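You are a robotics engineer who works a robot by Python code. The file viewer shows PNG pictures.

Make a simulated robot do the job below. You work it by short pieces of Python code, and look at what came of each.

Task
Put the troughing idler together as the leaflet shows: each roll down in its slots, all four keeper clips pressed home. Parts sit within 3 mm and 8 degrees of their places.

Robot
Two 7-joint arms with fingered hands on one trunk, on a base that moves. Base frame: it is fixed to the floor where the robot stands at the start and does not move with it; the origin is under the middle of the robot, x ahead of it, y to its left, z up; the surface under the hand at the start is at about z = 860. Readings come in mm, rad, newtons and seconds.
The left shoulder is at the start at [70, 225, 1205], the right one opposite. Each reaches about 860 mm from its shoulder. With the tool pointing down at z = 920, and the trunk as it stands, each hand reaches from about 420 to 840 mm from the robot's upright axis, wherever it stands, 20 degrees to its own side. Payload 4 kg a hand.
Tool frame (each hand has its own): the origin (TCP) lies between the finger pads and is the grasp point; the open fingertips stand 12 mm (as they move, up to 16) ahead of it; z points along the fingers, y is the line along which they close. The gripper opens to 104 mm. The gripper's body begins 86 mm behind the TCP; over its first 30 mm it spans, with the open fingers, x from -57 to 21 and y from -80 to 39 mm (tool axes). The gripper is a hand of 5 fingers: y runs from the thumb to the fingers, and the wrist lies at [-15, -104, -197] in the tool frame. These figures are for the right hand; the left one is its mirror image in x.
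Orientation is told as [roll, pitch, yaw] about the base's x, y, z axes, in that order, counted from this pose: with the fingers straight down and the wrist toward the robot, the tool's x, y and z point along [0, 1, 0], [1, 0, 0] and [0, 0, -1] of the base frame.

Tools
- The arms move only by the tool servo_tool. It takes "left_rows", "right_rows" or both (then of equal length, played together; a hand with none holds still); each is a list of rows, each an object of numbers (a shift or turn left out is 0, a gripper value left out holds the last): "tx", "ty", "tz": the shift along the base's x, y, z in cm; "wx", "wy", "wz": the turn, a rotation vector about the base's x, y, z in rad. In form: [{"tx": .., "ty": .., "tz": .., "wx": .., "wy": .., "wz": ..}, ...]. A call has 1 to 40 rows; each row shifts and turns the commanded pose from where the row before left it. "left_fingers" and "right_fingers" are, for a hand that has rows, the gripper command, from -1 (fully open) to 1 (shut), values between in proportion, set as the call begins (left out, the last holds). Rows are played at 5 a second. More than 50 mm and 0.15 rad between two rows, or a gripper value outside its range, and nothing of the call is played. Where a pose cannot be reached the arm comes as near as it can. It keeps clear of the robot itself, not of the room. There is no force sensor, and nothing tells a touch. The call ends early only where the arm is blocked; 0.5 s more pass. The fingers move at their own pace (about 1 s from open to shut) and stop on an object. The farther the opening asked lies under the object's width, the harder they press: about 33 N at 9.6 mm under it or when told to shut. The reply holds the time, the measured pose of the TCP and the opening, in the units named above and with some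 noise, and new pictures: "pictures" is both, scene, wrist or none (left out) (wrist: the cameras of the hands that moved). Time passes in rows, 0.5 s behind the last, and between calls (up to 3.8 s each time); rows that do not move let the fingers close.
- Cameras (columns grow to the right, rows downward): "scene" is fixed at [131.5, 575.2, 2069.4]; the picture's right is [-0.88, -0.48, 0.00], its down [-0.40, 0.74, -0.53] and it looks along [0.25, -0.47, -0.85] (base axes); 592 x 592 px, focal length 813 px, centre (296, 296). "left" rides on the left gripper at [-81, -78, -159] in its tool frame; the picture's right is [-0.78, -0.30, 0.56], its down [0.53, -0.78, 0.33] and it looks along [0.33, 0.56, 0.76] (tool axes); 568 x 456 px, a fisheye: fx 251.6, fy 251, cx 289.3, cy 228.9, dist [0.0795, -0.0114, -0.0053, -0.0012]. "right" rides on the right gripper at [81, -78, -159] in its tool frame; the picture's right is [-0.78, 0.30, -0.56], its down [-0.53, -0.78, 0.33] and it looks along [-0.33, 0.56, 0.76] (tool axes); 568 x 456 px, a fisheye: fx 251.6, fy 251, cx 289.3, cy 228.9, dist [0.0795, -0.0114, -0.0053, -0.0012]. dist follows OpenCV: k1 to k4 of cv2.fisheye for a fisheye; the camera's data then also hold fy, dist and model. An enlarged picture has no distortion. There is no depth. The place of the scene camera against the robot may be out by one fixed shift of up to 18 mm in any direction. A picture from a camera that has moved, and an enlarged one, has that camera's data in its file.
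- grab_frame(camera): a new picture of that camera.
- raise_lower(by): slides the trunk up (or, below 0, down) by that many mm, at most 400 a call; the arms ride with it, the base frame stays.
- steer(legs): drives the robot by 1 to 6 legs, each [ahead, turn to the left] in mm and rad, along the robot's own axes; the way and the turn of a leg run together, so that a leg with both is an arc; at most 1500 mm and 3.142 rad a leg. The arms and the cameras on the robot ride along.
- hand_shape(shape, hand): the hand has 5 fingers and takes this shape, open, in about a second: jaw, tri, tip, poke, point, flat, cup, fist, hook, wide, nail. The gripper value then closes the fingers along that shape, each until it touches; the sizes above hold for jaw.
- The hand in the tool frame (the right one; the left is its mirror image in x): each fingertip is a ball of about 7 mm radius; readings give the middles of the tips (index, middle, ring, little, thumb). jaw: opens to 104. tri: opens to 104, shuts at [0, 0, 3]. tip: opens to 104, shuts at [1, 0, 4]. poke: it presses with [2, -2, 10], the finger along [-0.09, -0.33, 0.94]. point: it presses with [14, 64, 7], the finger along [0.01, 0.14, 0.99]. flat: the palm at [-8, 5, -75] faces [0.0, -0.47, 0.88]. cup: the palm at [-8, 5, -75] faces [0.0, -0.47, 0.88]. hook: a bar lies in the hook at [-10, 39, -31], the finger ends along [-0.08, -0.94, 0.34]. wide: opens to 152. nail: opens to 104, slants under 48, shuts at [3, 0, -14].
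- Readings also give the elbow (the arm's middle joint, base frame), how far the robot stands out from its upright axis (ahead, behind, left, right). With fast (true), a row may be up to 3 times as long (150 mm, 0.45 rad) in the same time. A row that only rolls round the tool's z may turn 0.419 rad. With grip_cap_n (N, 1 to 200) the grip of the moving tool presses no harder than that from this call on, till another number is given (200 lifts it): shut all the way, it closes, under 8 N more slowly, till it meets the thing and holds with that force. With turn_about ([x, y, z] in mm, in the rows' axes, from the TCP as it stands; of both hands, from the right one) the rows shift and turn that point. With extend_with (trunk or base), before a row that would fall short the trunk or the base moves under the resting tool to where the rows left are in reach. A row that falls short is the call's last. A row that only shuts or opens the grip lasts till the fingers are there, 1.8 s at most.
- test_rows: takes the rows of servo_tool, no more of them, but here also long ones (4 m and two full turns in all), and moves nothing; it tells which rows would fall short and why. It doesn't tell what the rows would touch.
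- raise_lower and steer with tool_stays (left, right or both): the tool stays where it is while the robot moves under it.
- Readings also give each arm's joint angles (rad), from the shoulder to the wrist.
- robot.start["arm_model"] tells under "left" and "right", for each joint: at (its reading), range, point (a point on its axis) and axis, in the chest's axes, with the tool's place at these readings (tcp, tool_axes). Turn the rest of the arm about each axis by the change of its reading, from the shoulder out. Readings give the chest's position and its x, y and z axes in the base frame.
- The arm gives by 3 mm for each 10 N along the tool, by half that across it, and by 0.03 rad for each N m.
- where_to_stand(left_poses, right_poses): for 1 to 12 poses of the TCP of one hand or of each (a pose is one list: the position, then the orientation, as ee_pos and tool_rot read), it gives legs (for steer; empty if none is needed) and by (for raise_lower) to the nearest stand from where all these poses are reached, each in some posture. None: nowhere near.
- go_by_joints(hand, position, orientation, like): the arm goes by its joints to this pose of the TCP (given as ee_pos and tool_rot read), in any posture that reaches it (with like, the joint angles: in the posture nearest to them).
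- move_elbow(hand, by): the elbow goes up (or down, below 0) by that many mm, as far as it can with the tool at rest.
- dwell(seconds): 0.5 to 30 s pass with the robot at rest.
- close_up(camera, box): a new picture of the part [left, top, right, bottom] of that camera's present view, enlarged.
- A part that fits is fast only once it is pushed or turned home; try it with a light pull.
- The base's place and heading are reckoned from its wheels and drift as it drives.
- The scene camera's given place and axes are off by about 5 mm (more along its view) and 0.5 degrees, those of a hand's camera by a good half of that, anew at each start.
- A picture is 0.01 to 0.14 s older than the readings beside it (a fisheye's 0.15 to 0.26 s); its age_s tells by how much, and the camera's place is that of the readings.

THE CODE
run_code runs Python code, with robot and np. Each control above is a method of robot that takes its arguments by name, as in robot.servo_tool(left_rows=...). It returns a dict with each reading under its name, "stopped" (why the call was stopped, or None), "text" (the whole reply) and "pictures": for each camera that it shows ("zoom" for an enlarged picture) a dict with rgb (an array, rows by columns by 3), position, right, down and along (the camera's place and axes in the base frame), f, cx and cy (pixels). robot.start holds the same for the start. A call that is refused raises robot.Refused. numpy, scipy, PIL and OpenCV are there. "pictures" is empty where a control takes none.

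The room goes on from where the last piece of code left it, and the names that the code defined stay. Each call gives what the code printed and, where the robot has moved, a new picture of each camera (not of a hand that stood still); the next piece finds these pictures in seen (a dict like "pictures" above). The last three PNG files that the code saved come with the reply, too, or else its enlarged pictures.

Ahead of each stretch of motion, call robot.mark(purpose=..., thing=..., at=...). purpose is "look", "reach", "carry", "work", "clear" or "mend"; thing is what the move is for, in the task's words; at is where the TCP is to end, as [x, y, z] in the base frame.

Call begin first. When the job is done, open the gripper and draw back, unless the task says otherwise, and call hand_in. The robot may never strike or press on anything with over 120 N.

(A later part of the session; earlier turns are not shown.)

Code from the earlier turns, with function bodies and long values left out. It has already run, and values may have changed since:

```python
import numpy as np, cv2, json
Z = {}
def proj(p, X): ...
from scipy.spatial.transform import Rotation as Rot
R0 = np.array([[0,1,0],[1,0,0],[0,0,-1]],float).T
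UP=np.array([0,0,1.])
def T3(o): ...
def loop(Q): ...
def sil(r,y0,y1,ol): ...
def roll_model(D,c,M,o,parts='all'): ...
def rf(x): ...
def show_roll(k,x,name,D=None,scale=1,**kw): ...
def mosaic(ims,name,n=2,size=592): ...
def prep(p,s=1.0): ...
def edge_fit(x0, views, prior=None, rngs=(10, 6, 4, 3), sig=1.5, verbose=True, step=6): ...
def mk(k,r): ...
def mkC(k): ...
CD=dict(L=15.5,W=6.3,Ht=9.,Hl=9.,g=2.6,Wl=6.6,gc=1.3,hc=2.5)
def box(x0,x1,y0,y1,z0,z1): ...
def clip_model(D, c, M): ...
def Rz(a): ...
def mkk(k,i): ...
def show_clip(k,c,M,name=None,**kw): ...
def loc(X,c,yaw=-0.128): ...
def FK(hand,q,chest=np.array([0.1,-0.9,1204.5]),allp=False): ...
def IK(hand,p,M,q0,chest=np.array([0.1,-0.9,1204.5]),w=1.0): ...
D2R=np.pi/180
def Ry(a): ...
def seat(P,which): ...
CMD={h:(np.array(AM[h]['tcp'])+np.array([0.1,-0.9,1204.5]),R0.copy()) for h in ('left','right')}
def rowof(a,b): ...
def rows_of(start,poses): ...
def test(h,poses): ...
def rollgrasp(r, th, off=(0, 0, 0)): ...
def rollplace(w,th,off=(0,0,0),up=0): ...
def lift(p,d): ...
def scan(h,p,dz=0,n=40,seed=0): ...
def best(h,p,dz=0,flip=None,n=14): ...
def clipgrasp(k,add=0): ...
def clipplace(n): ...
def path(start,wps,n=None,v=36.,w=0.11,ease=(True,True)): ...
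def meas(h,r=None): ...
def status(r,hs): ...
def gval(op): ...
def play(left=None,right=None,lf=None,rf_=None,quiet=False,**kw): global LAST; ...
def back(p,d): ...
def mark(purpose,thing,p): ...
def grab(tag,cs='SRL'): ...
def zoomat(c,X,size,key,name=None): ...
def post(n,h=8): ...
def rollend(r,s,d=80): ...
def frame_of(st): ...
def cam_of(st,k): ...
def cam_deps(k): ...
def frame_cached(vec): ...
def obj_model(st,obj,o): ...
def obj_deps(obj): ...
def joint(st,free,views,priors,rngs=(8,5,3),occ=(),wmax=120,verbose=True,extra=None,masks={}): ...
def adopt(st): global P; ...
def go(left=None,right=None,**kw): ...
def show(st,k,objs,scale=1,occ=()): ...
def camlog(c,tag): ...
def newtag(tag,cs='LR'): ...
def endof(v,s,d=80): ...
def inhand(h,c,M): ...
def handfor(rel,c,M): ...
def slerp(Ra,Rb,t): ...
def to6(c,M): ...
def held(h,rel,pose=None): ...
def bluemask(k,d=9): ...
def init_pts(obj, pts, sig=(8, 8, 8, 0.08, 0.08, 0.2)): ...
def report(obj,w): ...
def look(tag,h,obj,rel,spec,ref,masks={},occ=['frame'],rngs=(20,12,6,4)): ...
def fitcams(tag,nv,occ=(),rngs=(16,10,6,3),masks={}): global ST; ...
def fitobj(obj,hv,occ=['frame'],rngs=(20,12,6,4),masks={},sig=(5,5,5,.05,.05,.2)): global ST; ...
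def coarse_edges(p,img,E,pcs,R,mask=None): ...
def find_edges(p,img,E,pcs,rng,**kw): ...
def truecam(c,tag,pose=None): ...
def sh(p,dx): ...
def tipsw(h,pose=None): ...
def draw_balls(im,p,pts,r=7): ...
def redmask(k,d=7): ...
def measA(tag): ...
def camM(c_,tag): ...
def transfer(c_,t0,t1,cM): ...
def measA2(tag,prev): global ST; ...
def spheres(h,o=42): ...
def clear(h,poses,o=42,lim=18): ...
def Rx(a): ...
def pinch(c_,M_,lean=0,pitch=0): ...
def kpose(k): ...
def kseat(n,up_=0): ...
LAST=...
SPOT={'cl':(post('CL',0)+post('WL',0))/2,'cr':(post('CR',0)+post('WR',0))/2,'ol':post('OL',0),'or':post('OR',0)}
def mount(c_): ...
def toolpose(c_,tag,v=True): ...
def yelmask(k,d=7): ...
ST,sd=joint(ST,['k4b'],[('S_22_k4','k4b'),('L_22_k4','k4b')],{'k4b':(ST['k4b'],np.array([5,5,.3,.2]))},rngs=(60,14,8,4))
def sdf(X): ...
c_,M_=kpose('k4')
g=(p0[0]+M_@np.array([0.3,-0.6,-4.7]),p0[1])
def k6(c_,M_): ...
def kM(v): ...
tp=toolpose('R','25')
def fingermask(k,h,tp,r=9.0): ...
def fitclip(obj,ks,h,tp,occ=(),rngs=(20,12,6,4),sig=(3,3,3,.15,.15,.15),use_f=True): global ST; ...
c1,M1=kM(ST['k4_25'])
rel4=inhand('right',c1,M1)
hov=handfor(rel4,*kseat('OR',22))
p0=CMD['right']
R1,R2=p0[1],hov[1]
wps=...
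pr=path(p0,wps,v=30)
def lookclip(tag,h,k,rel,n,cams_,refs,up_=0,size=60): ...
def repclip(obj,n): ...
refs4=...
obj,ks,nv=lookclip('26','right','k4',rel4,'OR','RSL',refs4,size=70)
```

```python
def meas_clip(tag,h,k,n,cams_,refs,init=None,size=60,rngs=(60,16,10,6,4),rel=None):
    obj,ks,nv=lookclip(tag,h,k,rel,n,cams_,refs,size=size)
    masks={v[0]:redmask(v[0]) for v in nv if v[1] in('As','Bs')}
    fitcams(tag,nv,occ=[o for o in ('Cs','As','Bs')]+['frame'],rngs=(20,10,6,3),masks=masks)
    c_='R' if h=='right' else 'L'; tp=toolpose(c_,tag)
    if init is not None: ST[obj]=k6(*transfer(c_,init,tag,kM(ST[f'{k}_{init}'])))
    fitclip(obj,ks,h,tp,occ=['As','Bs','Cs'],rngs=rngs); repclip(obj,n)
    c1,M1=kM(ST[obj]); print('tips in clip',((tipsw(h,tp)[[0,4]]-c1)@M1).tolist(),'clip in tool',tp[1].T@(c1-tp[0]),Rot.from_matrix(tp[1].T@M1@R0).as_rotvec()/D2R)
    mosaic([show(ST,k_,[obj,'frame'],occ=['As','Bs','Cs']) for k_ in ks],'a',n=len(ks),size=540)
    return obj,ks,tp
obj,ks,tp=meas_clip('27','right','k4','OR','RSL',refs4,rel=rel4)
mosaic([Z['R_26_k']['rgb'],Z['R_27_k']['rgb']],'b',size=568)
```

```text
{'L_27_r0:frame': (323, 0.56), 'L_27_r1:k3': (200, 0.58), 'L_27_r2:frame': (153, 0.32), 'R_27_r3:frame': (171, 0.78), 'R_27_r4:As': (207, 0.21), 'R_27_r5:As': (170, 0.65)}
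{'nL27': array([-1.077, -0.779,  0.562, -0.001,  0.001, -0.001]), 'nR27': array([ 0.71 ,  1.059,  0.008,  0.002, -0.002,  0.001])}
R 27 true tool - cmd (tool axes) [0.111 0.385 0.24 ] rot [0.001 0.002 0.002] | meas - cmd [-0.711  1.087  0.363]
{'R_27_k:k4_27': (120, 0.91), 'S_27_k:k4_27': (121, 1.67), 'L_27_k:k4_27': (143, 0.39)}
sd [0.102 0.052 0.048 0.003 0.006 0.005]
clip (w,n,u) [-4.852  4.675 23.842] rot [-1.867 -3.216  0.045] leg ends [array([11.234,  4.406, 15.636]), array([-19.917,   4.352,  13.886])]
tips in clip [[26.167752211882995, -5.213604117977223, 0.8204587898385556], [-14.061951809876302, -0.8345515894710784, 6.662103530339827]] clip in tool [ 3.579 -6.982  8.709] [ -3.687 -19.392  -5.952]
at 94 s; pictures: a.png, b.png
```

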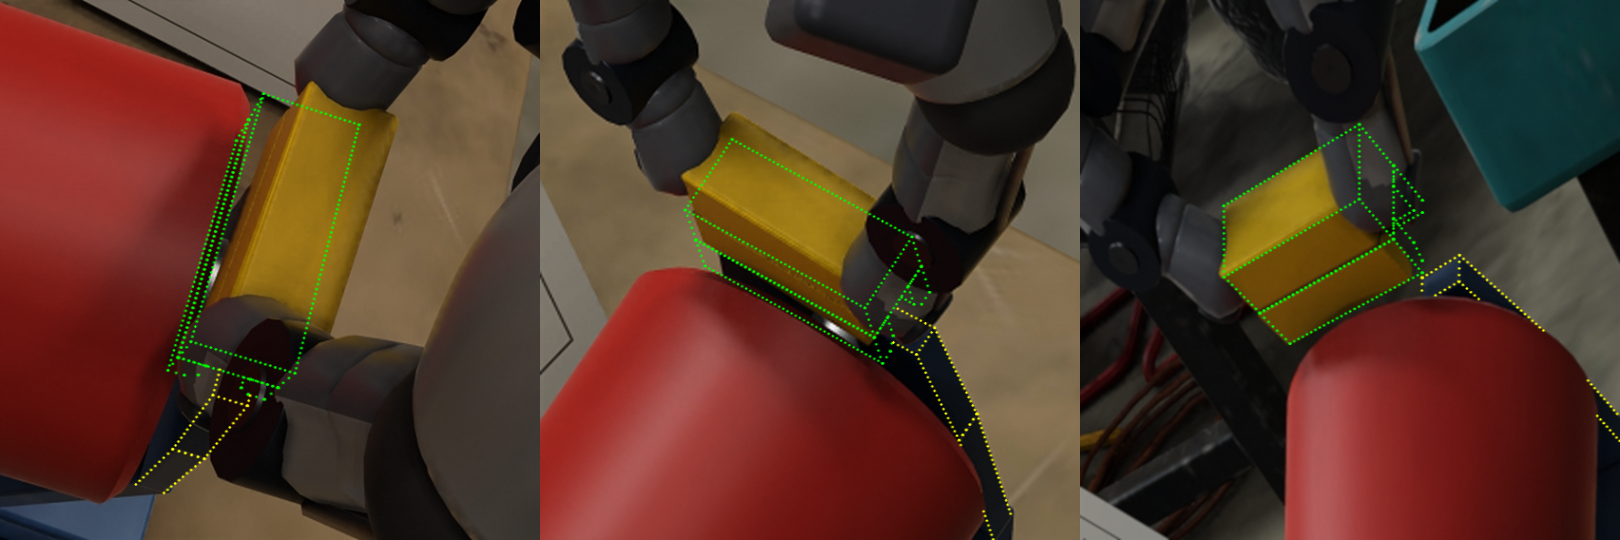

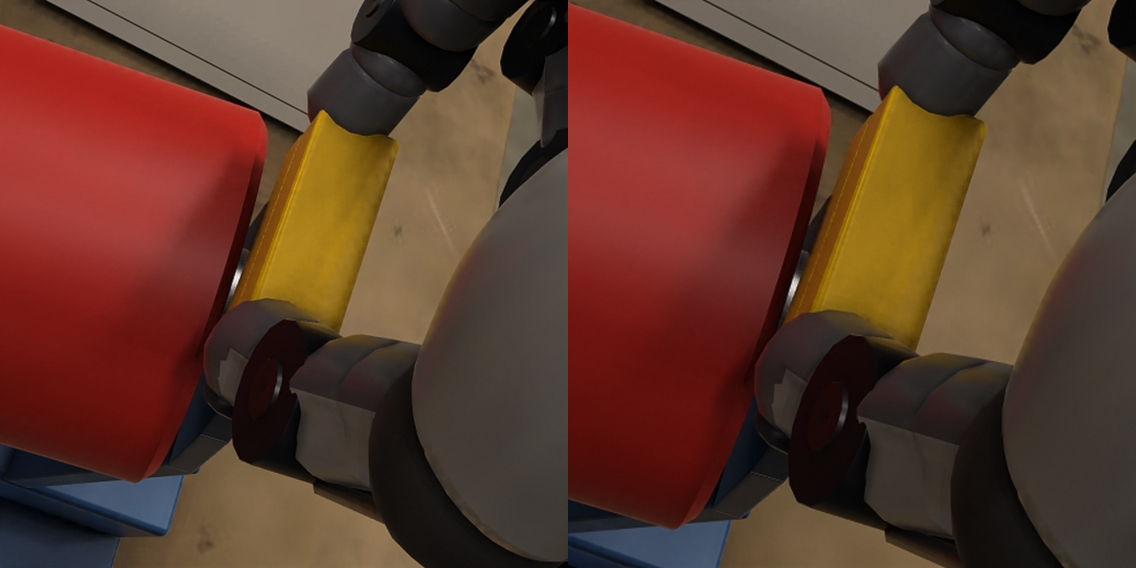

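```python
a_,b_=568/540,592/540; Lc,Wc,Ht,Hl=CD['L'],CD['W'],CD['Ht'],CD['Hl']
init_pts(obj,[('R_27_k',(Lc,Wc,Ht),313*a_,82*a_),('R_27_k',(Lc,-Wc,Ht),398*a_,115*a_),('S_27_k',(Lc,Wc,Ht),143*b_,176*b_),('S_27_k',(Lc,-Wc,Ht),192*b_,113*b_),('S_27_k',(Lc,Wc,-Hl),158*b_,235*b_),('S_27_k',(-Lc,Wc,-Hl),330*b_,341*b_),('L_27_k',(Lc,Wc,Ht),143*a_,275*a_),('L_27_k',(Lc,-Wc,Ht),145*a_,207*a_),('L_27_k',(Lc,Wc,-Hl),211*a_,344*a_),('L_27_k',(-Lc,Wc,-Hl),337*a_,272*a_)],sig=(9,9,9,.3,.3,.3))
repclip(obj,'OR')
def refit(obj,ks,h,tp,n,rngs=(8,5,4)):
    fitclip(obj,ks,h,tp,occ=['As','Bs','Cs'],rngs=rngs); repclip(obj,n)
    c1,M1=kM(ST[obj]); print('tips in clip',((tipsw(h,tp)[[0,4]]-c1)@M1).round(1).tolist(),'clip in tool',tp[1].T@(c1-tp[0]),Rot.from_matrix(tp[1].T@M1@R0).as_rotvec()/D2R)
    mosaic([show(ST,k_,[obj,'frame'],occ=['As','Bs','Cs']) for k_ in ks],'a',n=len(ks),size=540)
refit(obj,ks,'right',tp,'OR')
```

```text
clip (w,n,u) [ 0.277 -0.193 19.271] rot [ 0.927 -1.436 -1.976] leg ends [array([16.093, -0.591, 10.561]), array([-15.079,   0.491,   9.788])]
{'R_27_k:k4_27': (155, 0.47), 'S_27_k:k4_27': (149, 0.63), 'L_27_k:k4_27': (144, 0.73)}
sd [0.088 0.059 0.059 0.003 0.006 0.004]
clip (w,n,u) [-0.027  0.543 19.759] rot [ 1.655  0.674 -4.07 ] leg ends [array([15.435, -0.296, 10.464]), array([-15.684,   1.913,  10.862])]
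tips in clip [[21.2, 0.7, 6.8], [-19.6, 2.4, 9.7]] clip in tool [-1.123 -1.712 11.38 ] [ -0.296 -16.03   -1.277]
at 94 s; pictures: a.png
```

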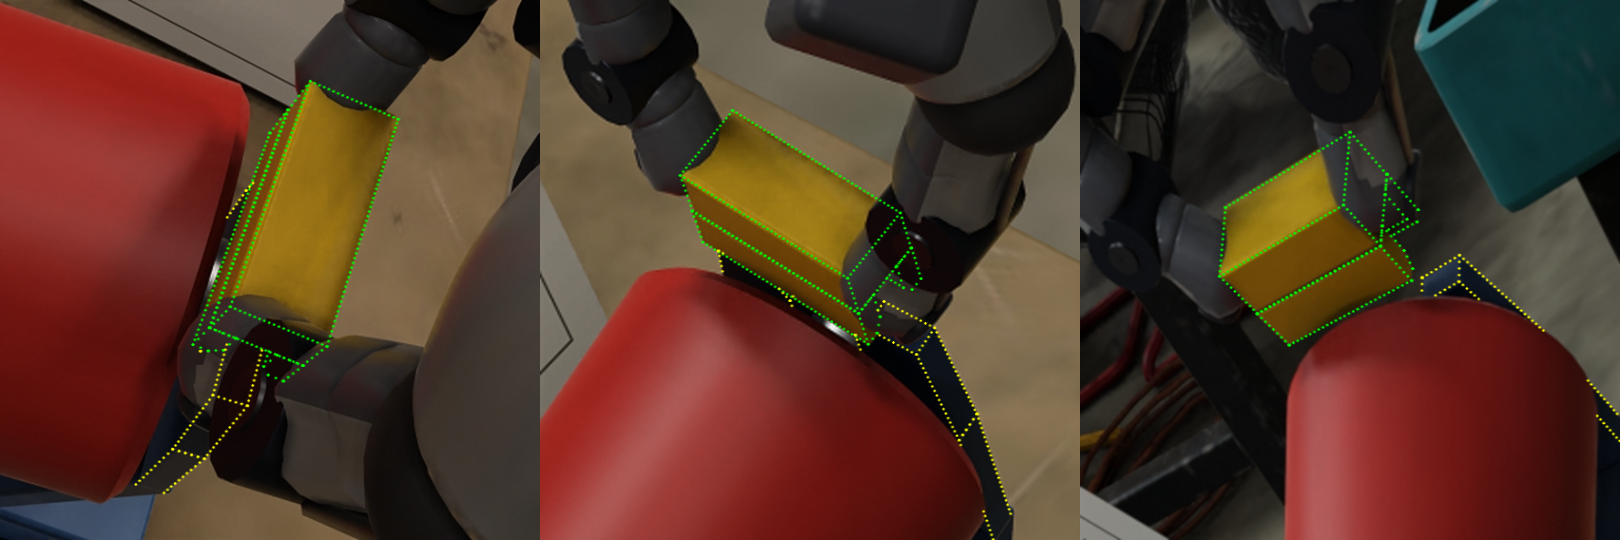

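```python
rel4=inhand('right',*kM(ST[obj]))
tg=handfor(rel4,*kseat('OR',11))
mark('carry','keeper clip',tg)
r=go(right=path(CMD['right'],[handfor(rel4,*kseat('OR',14)),tg],v=5,w=.04)+[tg])
obj,ks,tp=meas_clip('28','right','k4','OR','RSL',refs4,init='27',rel=rel4,rngs=(12,8,5,4))
```

```text
right pos [ 572.6 -322.1 1048.8] err [-0.974 -0.885  0.089] rot err [ 0.005  0.002 -0.003] open 26.8 
   q [1.796, 1.0, -1.299, 1.723, -1.906, 1.621, -2.365] elbow [260.7, -491.2, 1113.3] 
   tips [[1.9, 19.4, 5.0], [-8.6, -1.6, -59.0], [-24.4, -4.7, -66.6], [-37.4, -5.5, -70.9], [3.4, -21.4, 2.8]]
t 95.9 stopped None chest [-0.8, -1.0, 1064.2]
{'L_28_r0:frame': (323, 0.53), 'L_28_r1:k3': (201, 0.58), 'L_28_r2:frame': (149, 0.33), 'R_28_r3:frame': (167, 0.71), 'R_28_r4:As': (217, 0.33), 'R_28_r5:As': (170, 0.69)}
{'nL28': array([-1.101, -0.668,  0.58 , -0.001,  0.001, -0.001]), 'nR28': array([ 0.073, -0.884,  0.775,  0.002, -0.001, -0.001])}
R 28 true tool - cmd (tool axes) [ 0.005  0.511 -0.544] rot [0.002 0.006 0.002] | meas - cmd [-1.021 -0.834 -0.016]
{'R_28_k:k4_28': (153, 0.81), 'S_28_k:k4_28': (132, 1.07), 'L_28_k:k4_28': (123, 1.2)}
sd [0.086 0.063 0.075 0.004 0.007 0.004]
clip (w,n,u) [ 0.058 -0.136 11.679] rot [-0.295  0.879 -0.662] leg ends [array([15.516, -0.363,  2.341]), array([-15.679,  -0.001,   2.819])]
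tips in clip [[21.135304401778736, 0.739975540636638, 7.162340424586031], [-19.669976814539815, 1.9407385383505513, 9.446457996096674]] clip in tool [-1.006 -1.771 11.472] [  0.43  -16.552  -0.492]
at 98 s; pictures: scene, right, a.png
```

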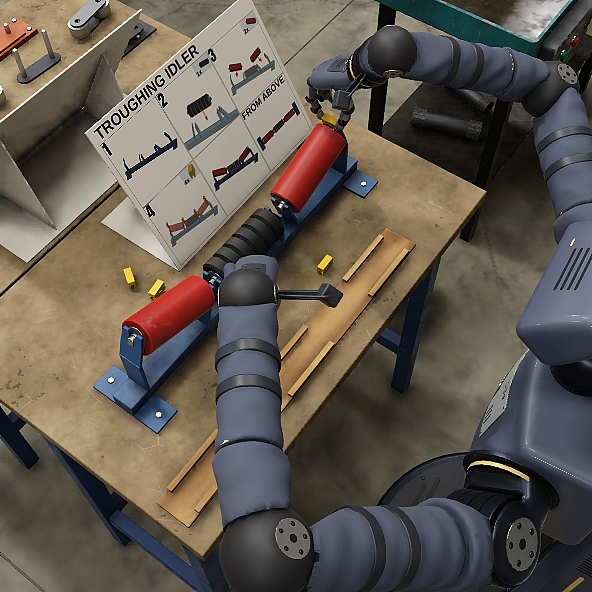

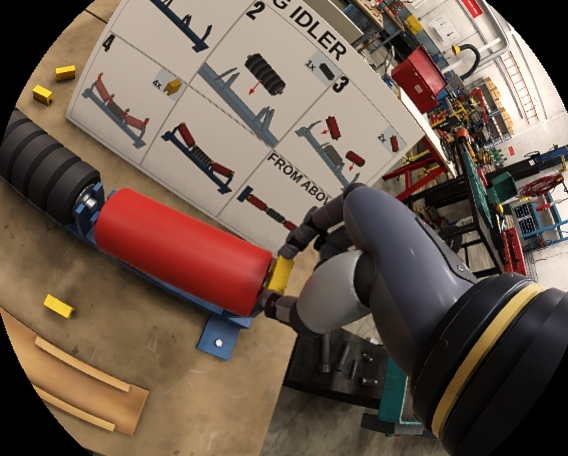

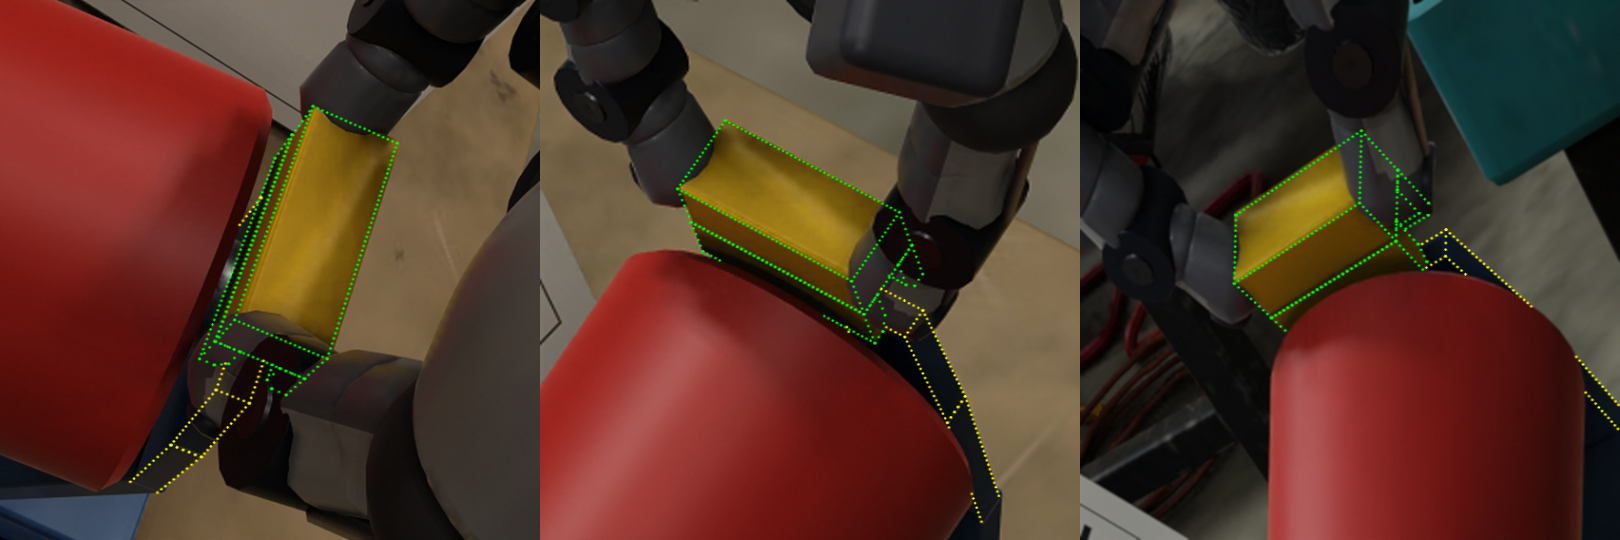

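```python
rel4=inhand('right',*kM(ST[obj])); c0,M0=kseat('OR'); p0=CMD['right']
tg=(p0[0]+M0@np.array([0,.15,-13.7]),p0[1])
mark('work','keeper clip',tg)
r=go(right=path(p0,[tg],v=3.5)+[tg])
obj,ks,tp=meas_clip('29','right','k4','OR','RSL',refs4,init='28',rel=rel4,rngs=(20,12,8,5,4))
```

```text
right pos [ 573.3 -325.  1037. ] err [0.296 0.722 1.215] rot err [ 0.005 -0.    -0.003] open 26.8 
   q [1.773, 1.021, -1.302, 1.742, -1.915, 1.599, -2.361] elbow [253.4, -495.9, 1108.2] 
   tips [[1.9, 19.4, 5.0], [-8.6, -1.6, -59.0], [-24.4, -4.7, -66.6], [-37.4, -5.5, -70.9], [3.4, -21.4, 2.8]]
t 100.3 stopped None chest [-0.8, -0.8, 1064.3]
{'L_29_r0:frame': (323, 0.55), 'L_29_r1:k3': (201, 0.54), 'L_29_r2:frame': (153, 0.33), 'R_29_r3:frame': (164, 0.49), 'R_29_r4:As': (204, 0.21), 'R_29_r5:As': (157, 0.66)}
{'nL29': array([-1.021, -0.835,  0.535, -0.001,  0.001, -0.001]), 'nR29': array([ 0.008,  0.519, -0.487,  0.001, -0.001,  0.   ])}
R 29 true tool - cmd (tool axes) [ 0.92  -0.034 -2.8  ] rot [-0.     0.005  0.001] | meas - cmd [ 0.669  0.188 -1.266]
{'R_29_k:k4_29': (119, 0.73), 'S_29_k:k4_29': (53, 0.87), 'L_29_k:k4_29': (35, 1.57)}
sd [0.168 0.086 0.123 0.005 0.015 0.008]
clip (w,n,u) [-0.266  1.069  1.303] rot [ 3.481 -3.277 -0.996] leg ends [array([15.83 ,  1.319, -6.882]), array([-15.314,   1.915,  -8.648])]
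tips in clip [[21.365548972470787, 0.44462597789137304, 4.752166753955629], [-19.19014458604583, 1.6510174527015706, 9.802942892055466]] clip in tool [ 0.017 -1.619 10.823] [ -3.577 -12.646  -0.715]
at 103 s; pictures: scene, right, a.png
```

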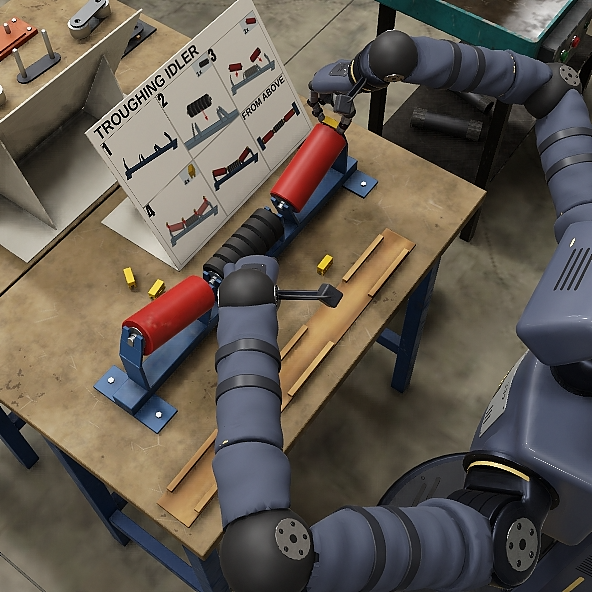

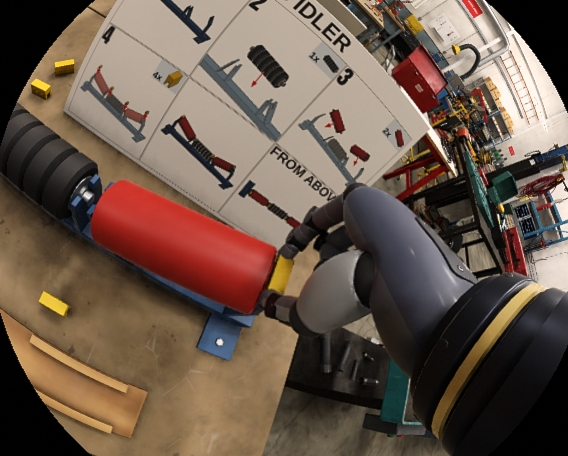

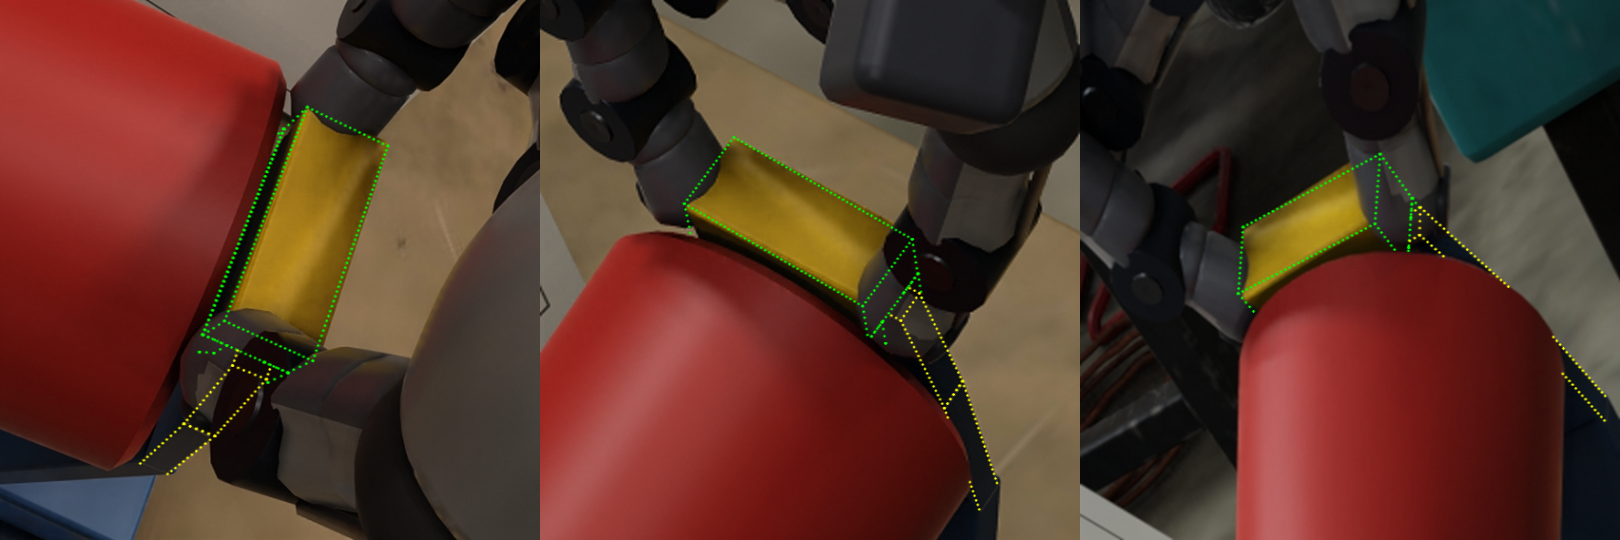

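```python
def fit_wu(obj,ks,n,h=None,tp=None,u0=None,rngs=(8,5,4),free=(1.5,.15,3,.01,.03,.01)):
    # fit with the clip kept on its plate: parameters in the seat's axes
    c0,M0=kseat(n); c1,M1=kM(ST[obj]); x=np.zeros(6); x[[0,2]]=(M0.T@(c1-c0))[[0,2]]
    if u0 is not None: x[2]=u0
    x0=x.copy(); pose=lambda x:(c0+M0@x[:3],M0@Rot.from_rotvec(x[3:]).as_matrix())
    vs=[]
    for k in ks:
        p=cam_of(ST,k); occ=sum([list(obj_model(ST,o,p['position'])[1]) for o in('As','Bs','Cs')],[])
        def f(x,p=p,occ=occ):
            E,pcs=clip_model(CD,*pose(x)); return p,E,pcs+occ,None
        vs.append((k,f,yelmask(k,8)&(fingermask(k,h,tp) if h else True)))
    x=edge_fit(x,vs,prior=lambda x:(x-x0)/np.array(free)*1.5,rngs=rngs)
    ST[obj]=k6(*pose(x)); print('on plate',n,': w,n,u',x[:3].round(2),'rot',(x[3:]/D2R).round(1)); return x
x29=fit_wu(obj,ks,'OR','right',tp)
p0=CMD['right']; tg=(p0[0]+M0@np.array([0,0,-5.]),p0[1])
mark('work','keeper clip',tg)
r=go(right=[(p0[0]+(tg[0]-p0[0])*t,p0[1]) for t in (.35,.7,1,1)])
obj,ks,tp=meas_clip('30','right','k4','OR','RSL',refs4,init='29',rel=rel4,rngs=(20,12,8,5,4))
x30=fit_wu(obj,ks,'OR','right',tp)
mosaic([Z[f'{c_}_{t}_k']['rgb'] for t in ('29','30') for c_ in 'RSL'],'b',n=3,size=540)
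```

```text
{'R_29_k': (118, 0.74), 'S_29_k': (52, 0.32), 'L_29_k': (37, 0.29)}
on plate OR : w,n,u [-0.61  0.18  1.32] rot [-0.3  0.2 -0.4]
right pos [ 572.4 -327.4 1036.4] err [-0.39   0.018  5.314] rot err [ 0.007 -0.005 -0.002] open 26.8 
   q [1.768, 1.028, -1.302, 1.745, -1.918, 1.588, -2.363] elbow [252.1, -496.9, 1106.2] 
   tips [[1.9, 19.4, 5.0], [-8.6, -1.6, -59.0], [-24.4, -4.7, -66.6], [-37.4, -5.5, -70.9], [2.9, -20.3, 3.2]]
t 104.0 stopped None chest [-0.8, 1.2, 1064.5]
{'L_30_r0:frame': (321, 0.53), 'L_30_r1:k3': (202, 0.64), 'L_30_r2:frame': (151, 0.33), 'R_30_r3:frame': (167, 0.54), 'R_30_r4:As': (205, 0.25), 'R_30_r5:As': (155, 0.63)}
{'nL30': array([-0.902, -0.653,  0.823, -0.001,  0.001, -0.001]), 'nR30': array([-0.389,  0.261, -0.161,  0.001, -0.001, -0.001])}
R 30 true tool - cmd (tool axes) [ 1.497  0.391 -6.022] rot [-0.005  0.007 -0.   ] | meas - cmd [-0.419 -0.387 -5.297]
{'R_30_k:k4_30': (120, 0.77), 'S_30_k:k4_30': (50, 0.97), 'L_30_k:k4_30': (36, 1.4)}
sd [0.217 0.087 0.115 0.005 0.014 0.007]
clip (w,n,u) [0.043 0.989 0.743] rot [ 4.382 -2.168 -1.074] leg ends [array([15.98 ,  1.366, -7.746]), array([-15.192,   1.995,  -8.903])]
tips in clip [[21.38801822709251, 0.24500950561596732, 4.102359319522664], [-18.204833469118483, 0.9976210900274751, 7.590864782446017]] clip in tool [ 0.569 -1.814  9.747] [ -2.168 -11.9    -0.438]
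{'R_30_k': (116, 0.76), 'S_30_k': (49, 0.39), 'L_30_k': (36, 0.3)}
on plate OR : w,n,u [-0.02  0.02  0.32] rot [ 0.4 -0.5 -0.3]
at 106 s; pictures: scene, a.png, b.png
```

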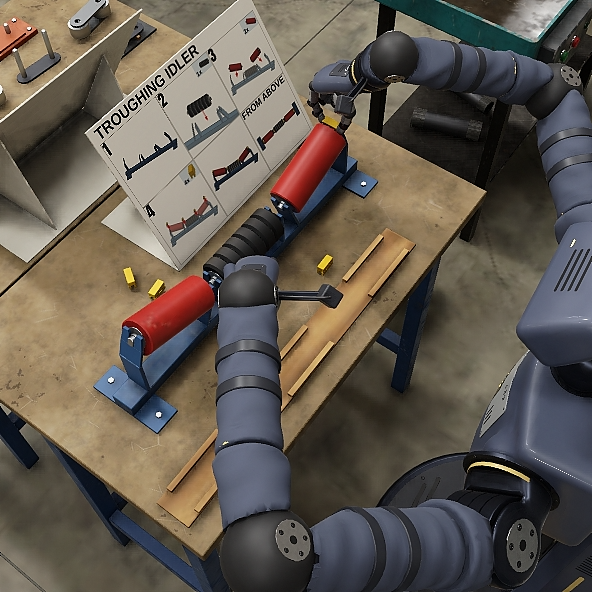

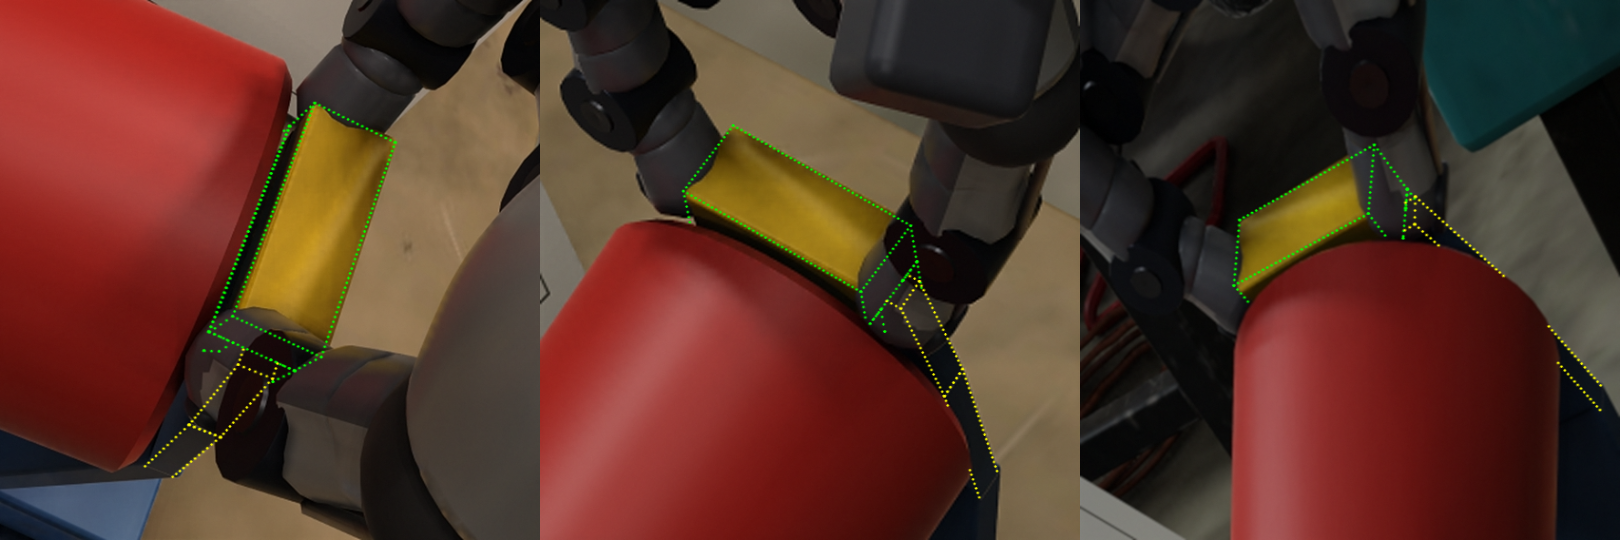

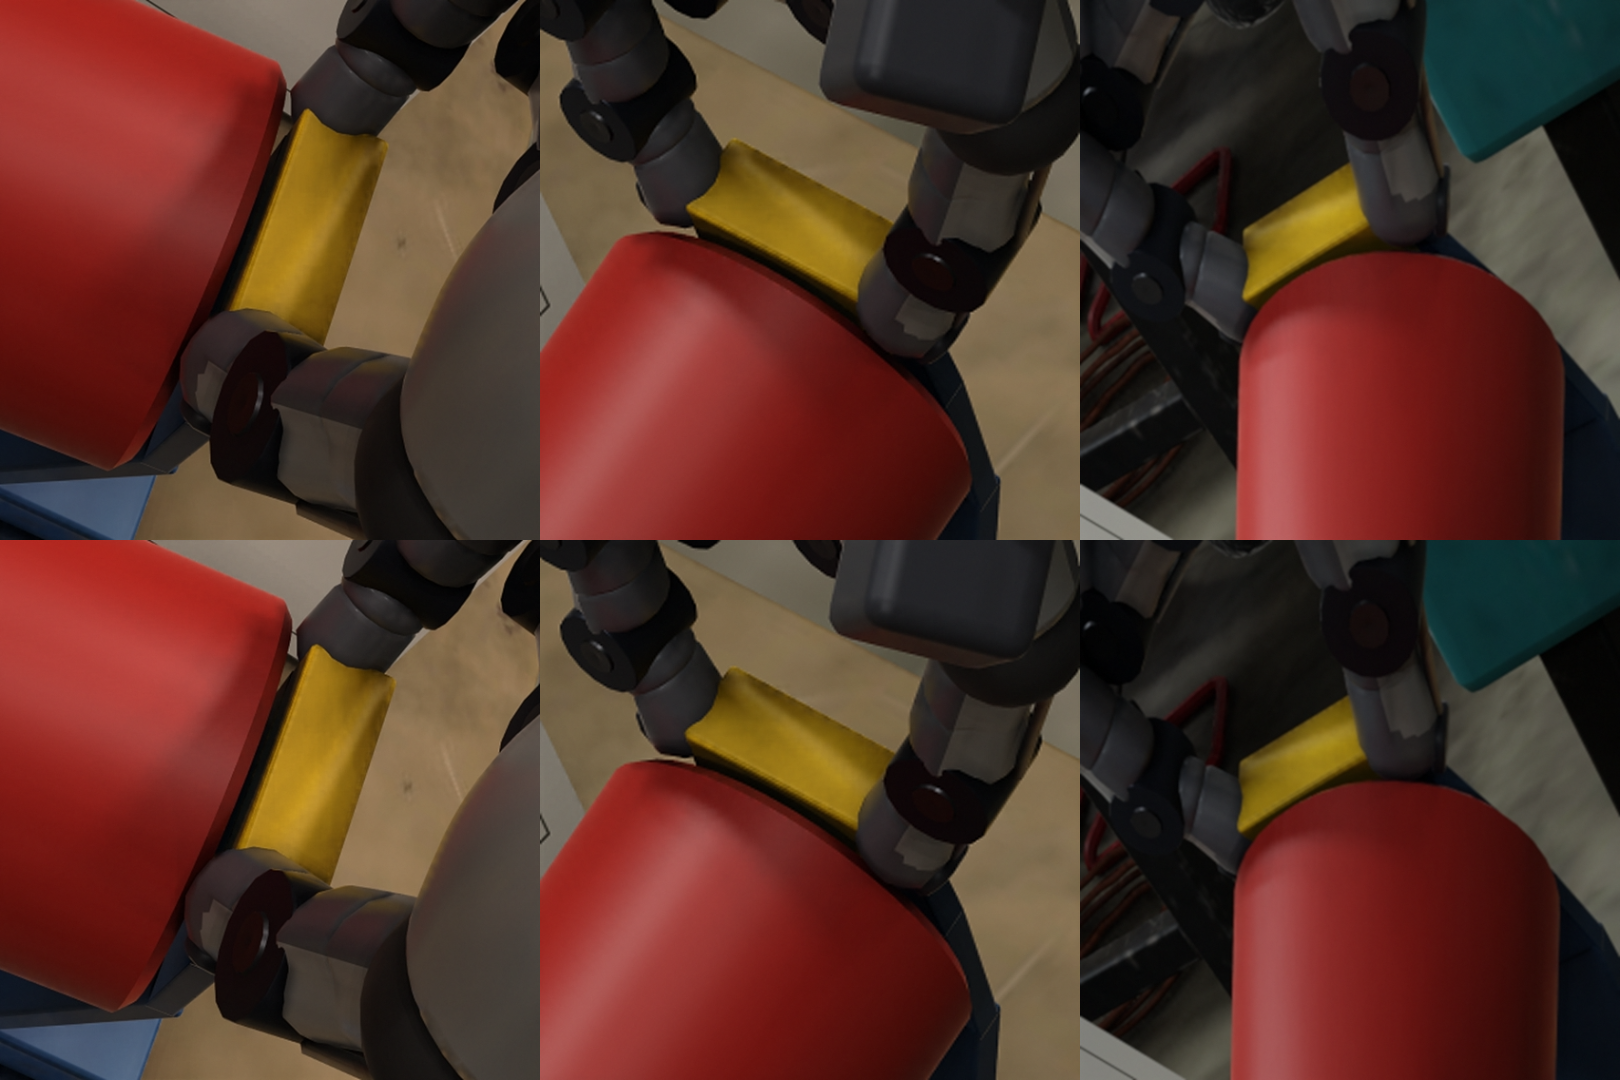

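```python
p0=CMD['right']; tg=(p0[0]+M0@np.array([0,0,8.0]),p0[1])
mark('work','keeper clip',tg)
r=go(right=[(p0[0]+(tg[0]-p0[0])*t,p0[1]) for t in (.45,.8,1,1)])
def check_on(tag,h,k,n,cams_,refs,prev,holding=True):
    c_='R' if h=='right' else 'L'
    obj,ks,nv=lookclip(tag,h,k,inhand(h,*kM(ST[f'{k}_{prev}'])),n,cams_,refs,size=55)
    fitcams(tag,nv,occ=['Cs','As','Bs','frame'],rngs=(20,10,6,3),masks={v[0]:redmask(v[0]) for v in nv if v[1] in('As','Bs')})
    tp=toolpose(c_,tag); x=fit_wu(obj,ks,n,h if holding else None,tp,rngs=(16,10,6,4))
    mosaic([show(ST,k_,[obj,'frame'],occ=['As','Bs','Cs']) for k_ in ks],'a',n=len(ks),size=540)
    return x
x31=check_on('31','right','k4','OR','RSL',refs4,'30')
```

```text
right pos [ 574.2 -326.6 1037.2] err [ 1.067 -1.895 -1.404] rot err [ 0.007  0.    -0.003] open 26.7 
   q [1.773, 1.019, -1.3, 1.742, -1.916, 1.6, -2.361] elbow [253.9, -497.3, 1107.7] 
   tips [[1.9, 19.4, 5.0], [-8.6, -1.6, -59.0], [-24.4, -4.7, -66.6], [-37.4, -5.5, -70.9], [2.8, -21.9, 2.9]]
t 107.6 stopped None chest [0.3, 1.0, 1064.7]
{'L_31_r0:frame': (323, 0.54), 'L_31_r1:k3': (203, 0.57), 'L_31_r2:frame': (154, 0.32), 'R_31_r3:frame': (164, 0.47), 'R_31_r4:As': (206, 0.22), 'R_31_r5:As': (162, 0.61)}
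{'nL31': array([-0.942, -0.212,  1.617, -0.001,  0.   , -0.   ]), 'nR31': array([ 0.857,  0.468, -0.119,  0.001, -0.   , -0.001])}
R 31 true tool - cmd (tool axes) [-0.202  0.326  0.562] rot [-0.     0.005  0.002] | meas - cmd [-1.615  1.331  1.524]
{'R_31_k': (128, 0.7), 'S_31_k': (58, 0.53), 'L_31_k': (39, 0.38)}
on plate OR : w,n,u [0.06 0.02 0.32] rot [ 0.6 -0.6 -0.1]
at 110 s; pictures: scene, a.png
```

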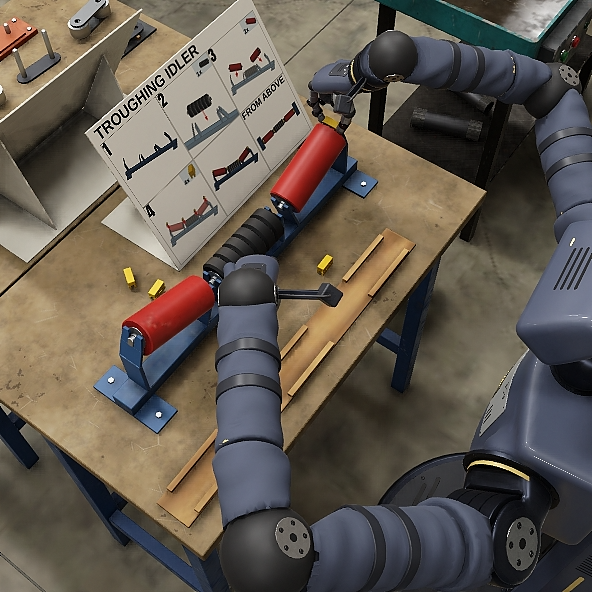

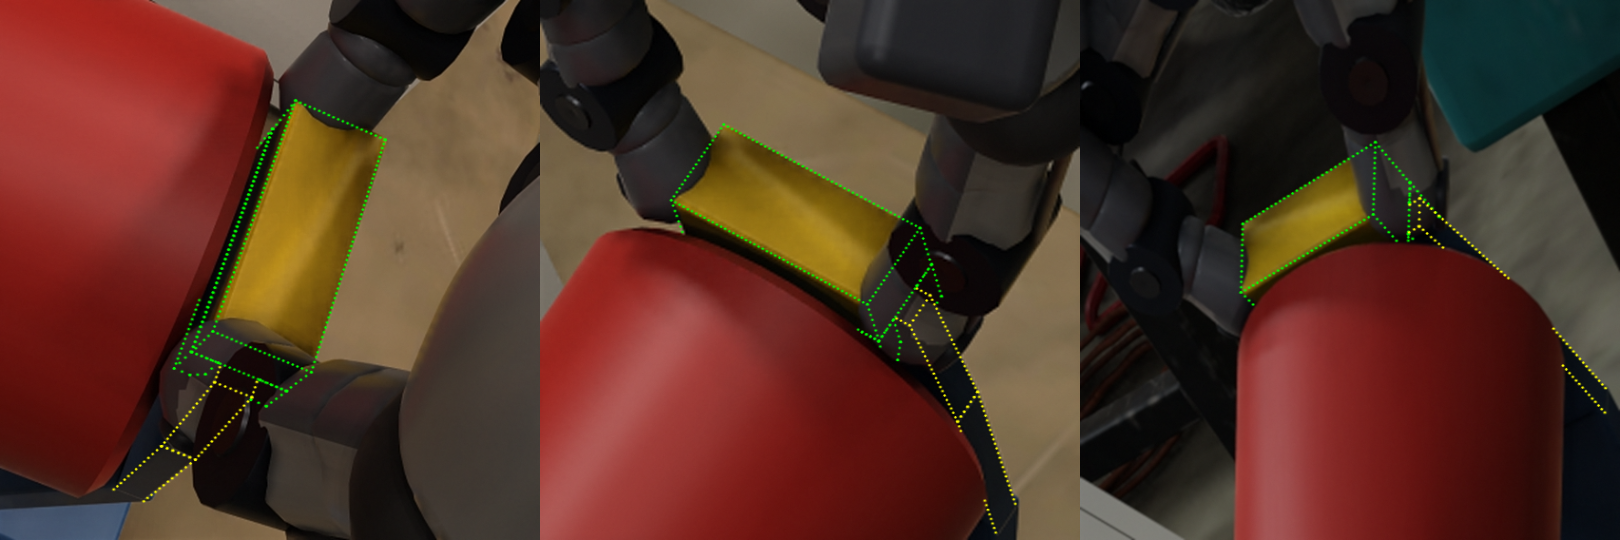

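```python
p0=CMD['right']; tg=(p0[0]+M0@np.array([0,0,1.8]),p0[1])
mark('work','keeper clip',tg)
r=go(right=[tg,tg])
x32=check_on('32','right','k4','OR','RSL',refs4,'31')
```

```text
right pos [ 574.6 -326.5 1037.7] err [ 1.39  -2.406 -2.596] rot err [ 0.005  0.005 -0.003] open 25.3 
   q [1.775, 1.016, -1.3, 1.738, -1.915, 1.604, -2.361] elbow [256.2, -493.8, 1107.2] 
   tips [[1.9, 19.4, 5.0], [-8.6, -1.6, -59.0], [-24.4, -4.7, -66.6], [-37.4, -5.5, -70.9], [2.8, -21.9, 2.9]]
t 110.9 stopped None chest [0.3, 0.5, 1064.7]
{'L_32_r0:frame': (322, 0.56), 'L_32_r1:k3': (202, 0.56), 'L_32_r2:frame': (157, 0.36), 'R_32_r3:frame': (162, 0.52), 'R_32_r4:As': (209, 0.24), 'R_32_r5:As': (154, 0.65)}
{'nL32': array([-0.935, -0.202,  1.624, -0.001,  0.   , -0.   ]), 'nR32': array([-1.688,  0.047, -0.332,  0.001, -0.001, -0.001])}
R 32 true tool - cmd (tool axes) [-0.476  0.813  1.754] rot [0.002 0.004 0.002] | meas - cmd [-1.986  1.725  2.746]
{'R_32_k': (127, 0.68), 'S_32_k': (58, 0.32), 'L_32_k': (39, 0.35)}
on plate OR : w,n,u [0.12 0.04 0.27] rot [ 0.6 -0.5 -0.3]
at 113 s; pictures: scene, a.png
```

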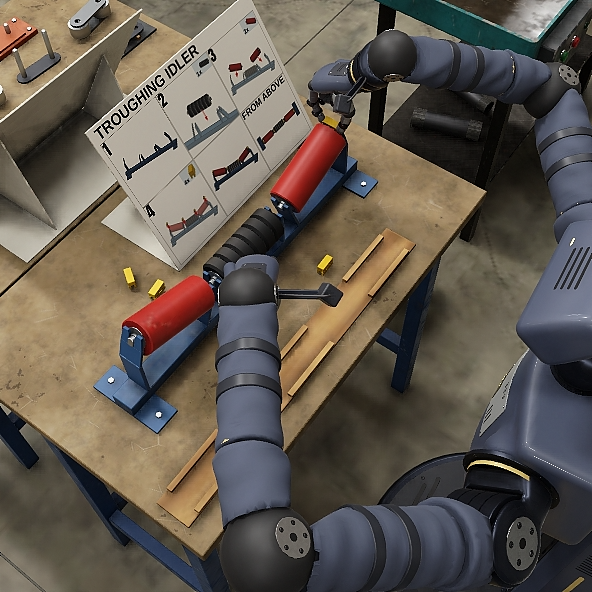

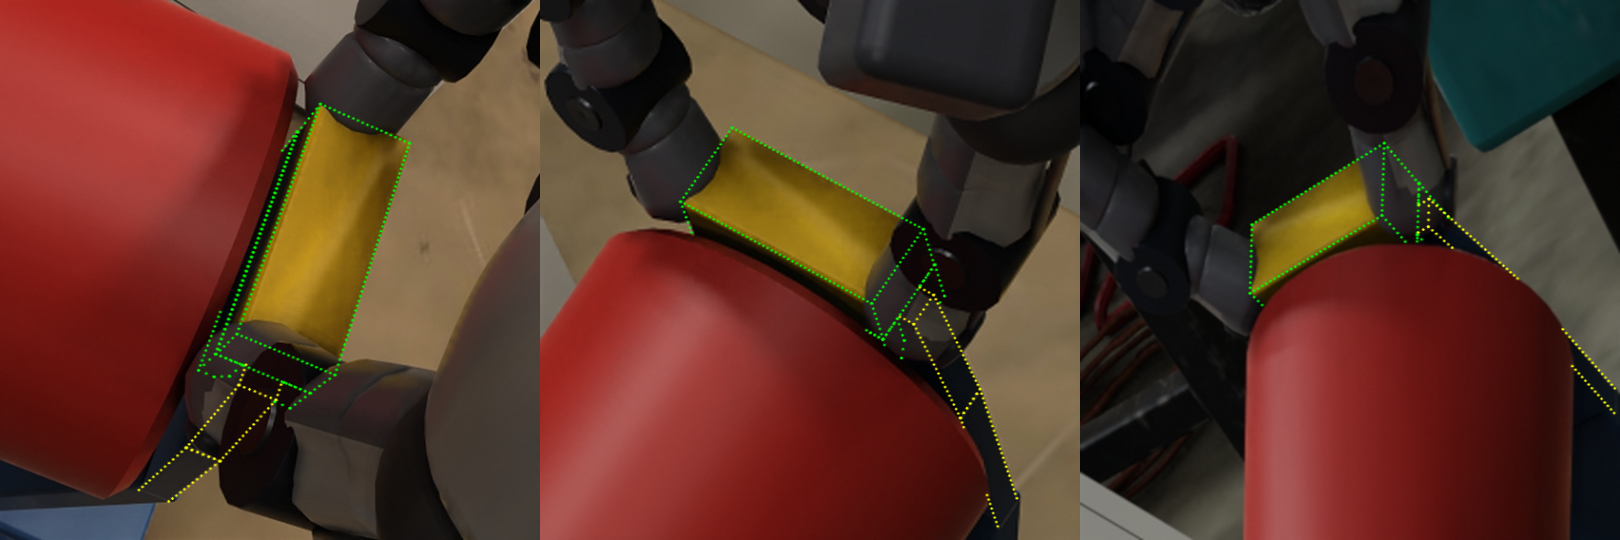

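```python
ST['k4s']=ST['k4_32'].copy()
p0=CMD['right']; park=(np.array([410,-330,965.]),Rz(25*D2R)@R0)
mark('clear','keeper clip',park)
play(right=[(p0[0]-M0[:,2]*1.5,p0[1])],rf_=gval(46),quiet=True)
p0=CMD['right']
pr=path(p0,[(p0[0]+M0[:,2]*22,p0[1]),(p0[0]+np.array([-40,4,38]),slerp(p0[1],park[1],.15)),(np.array([455,-326,1030.]),slerp(p0[1],park[1],.7)),park],v=30)
g3=pinch(*kpose('k3'),10); pre=lift(g3,5)
pl=path(CMD['left'],[(np.array([485,-110,985.]),slerp(CMD['left'][1],g3[1],.9)),lift(g3,40),pre],v=32)
print(len(pr),len(pl),clear('right',pr[2:],46,lim=25),clear('left',pl,46,lim=25))
mark('reach','keeper clip',g3)
r=go(pl+[pre],pr,lf=gval(46))
def pre_check(tag,h,k,cams_,refs):
    c_='R' if h=='right' else 'L'; grab(tag,cams_); newtag(tag,cams_.replace('S','')); ks=[]; nv=[]
    for cc in cams_:
        if zoomat(cc,ST[k][:3]+UP*6,58,f'{cc}_{tag}_k') is not None: ks.append(f'{cc}_{tag}_k')
    for i,(cc,X,sz,o) in enumerate(refs):
        if zoomat(cc,X,sz,f'{cc}_{tag}_r{i}') is not None: nv.append((f'{cc}_{tag}_r{i}',o))
    masks={v[0]:redmask(v[0],20) for v in nv if v[1] in('As','Bs')}; masks.update({k_:yelmask(k_,40) for k_ in ks})
    fitcams(tag,nv+[(k_,k) for k_ in ks if k_[0]!='S'],occ=['Cs','As','Bs','frame'],rngs=(60,10,6,3),masks=masks); tp=toolpose(c_,tag)
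    c1,M1=kpose(k); t=(tipsw(h,tp)[[0,4]]-c1)@M1; print('tips in clip frame',t.round(1).tolist())
    mosaic([draw_balls(show(ST,k_,[k]),cam_of(ST,k_),tipsw(h,tp)[[0,4]]) for k_ in ks],'a',n=len(ks),size=540)
    return tp,t
if r: tp,t3=pre_check('33','left','k3','LSR',[('L',SPOT['cr'],75,'frame'),('R',SPOT['cr'],75,'frame'),('R',SPOT['or'],65,'frame')])
```

```text
11 13 {} {'curl-As': 24.4, 'itip-table': 13.6, 'ttip-table': 14.6, 'index-table': 21.3, 'thumb-table': 22.4}
left pos [ 490.  -157.9  886.5] err [-1.248 -1.839  0.568] rot err [ 0.004 -0.005 -0.002] open 44.5 
   q [1.925, 0.073, -1.958, 1.511, 2.087, -0.599, -0.483] elbow [382.0, 233.6, 1173.6] 
   tips [[0.3, 30.1, 4.2], [9.2, -4.9, -46.6], [24.1, -7.0, -55.0], [35.4, -7.4, -62.1], [-0.5, -31.0, 3.3]]
right pos [ 409.7 -331.8  965. ] err [-0.3 -1.8  0. ] rot err [ 0.     0.004 -0.002] open 45.0 
   q [1.588, 1.611, -1.227, 2.238, -1.482, 1.223, -2.915] elbow [72.2, -558.2, 1073.1] 
   tips [[0.0, 29.9, 4.0], [-9.2, -2.5, -47.8], [-24.8, -7.0, -55.8], [-36.3, -8.8, -61.7], [1.2, -31.0, 3.5]]
t 118.5 stopped None chest [-0.7, 0.5, 1065.4]
{'L_33_r0:frame': (72, 0.4), 'R_33_r1:frame': (268, 0.4), 'R_33_r2:frame': (159, 0.35), 'L_33_k:k3': (267, 0.45), 'R_33_k:k3': (270, 0.58)}
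{'nL33': array([-2.63 ,  0.341, -2.644, -0.   , -0.   , -0.001]), 'nR33': array([ 0.772, -0.761, -0.499,  0.001,  0.   , -0.002])}
L 33 true tool - cmd (tool axes) [ 0.924  0.875 -4.302] rot [0.001 0.004 0.001] | meas - cmd [-0.985  1.931 -0.751]
tips in clip frame [[31.0, 0.6, 15.7], [-30.1, -0.3, 16.5]]
at 118 s; pictures: scene, right, left, a.png
```

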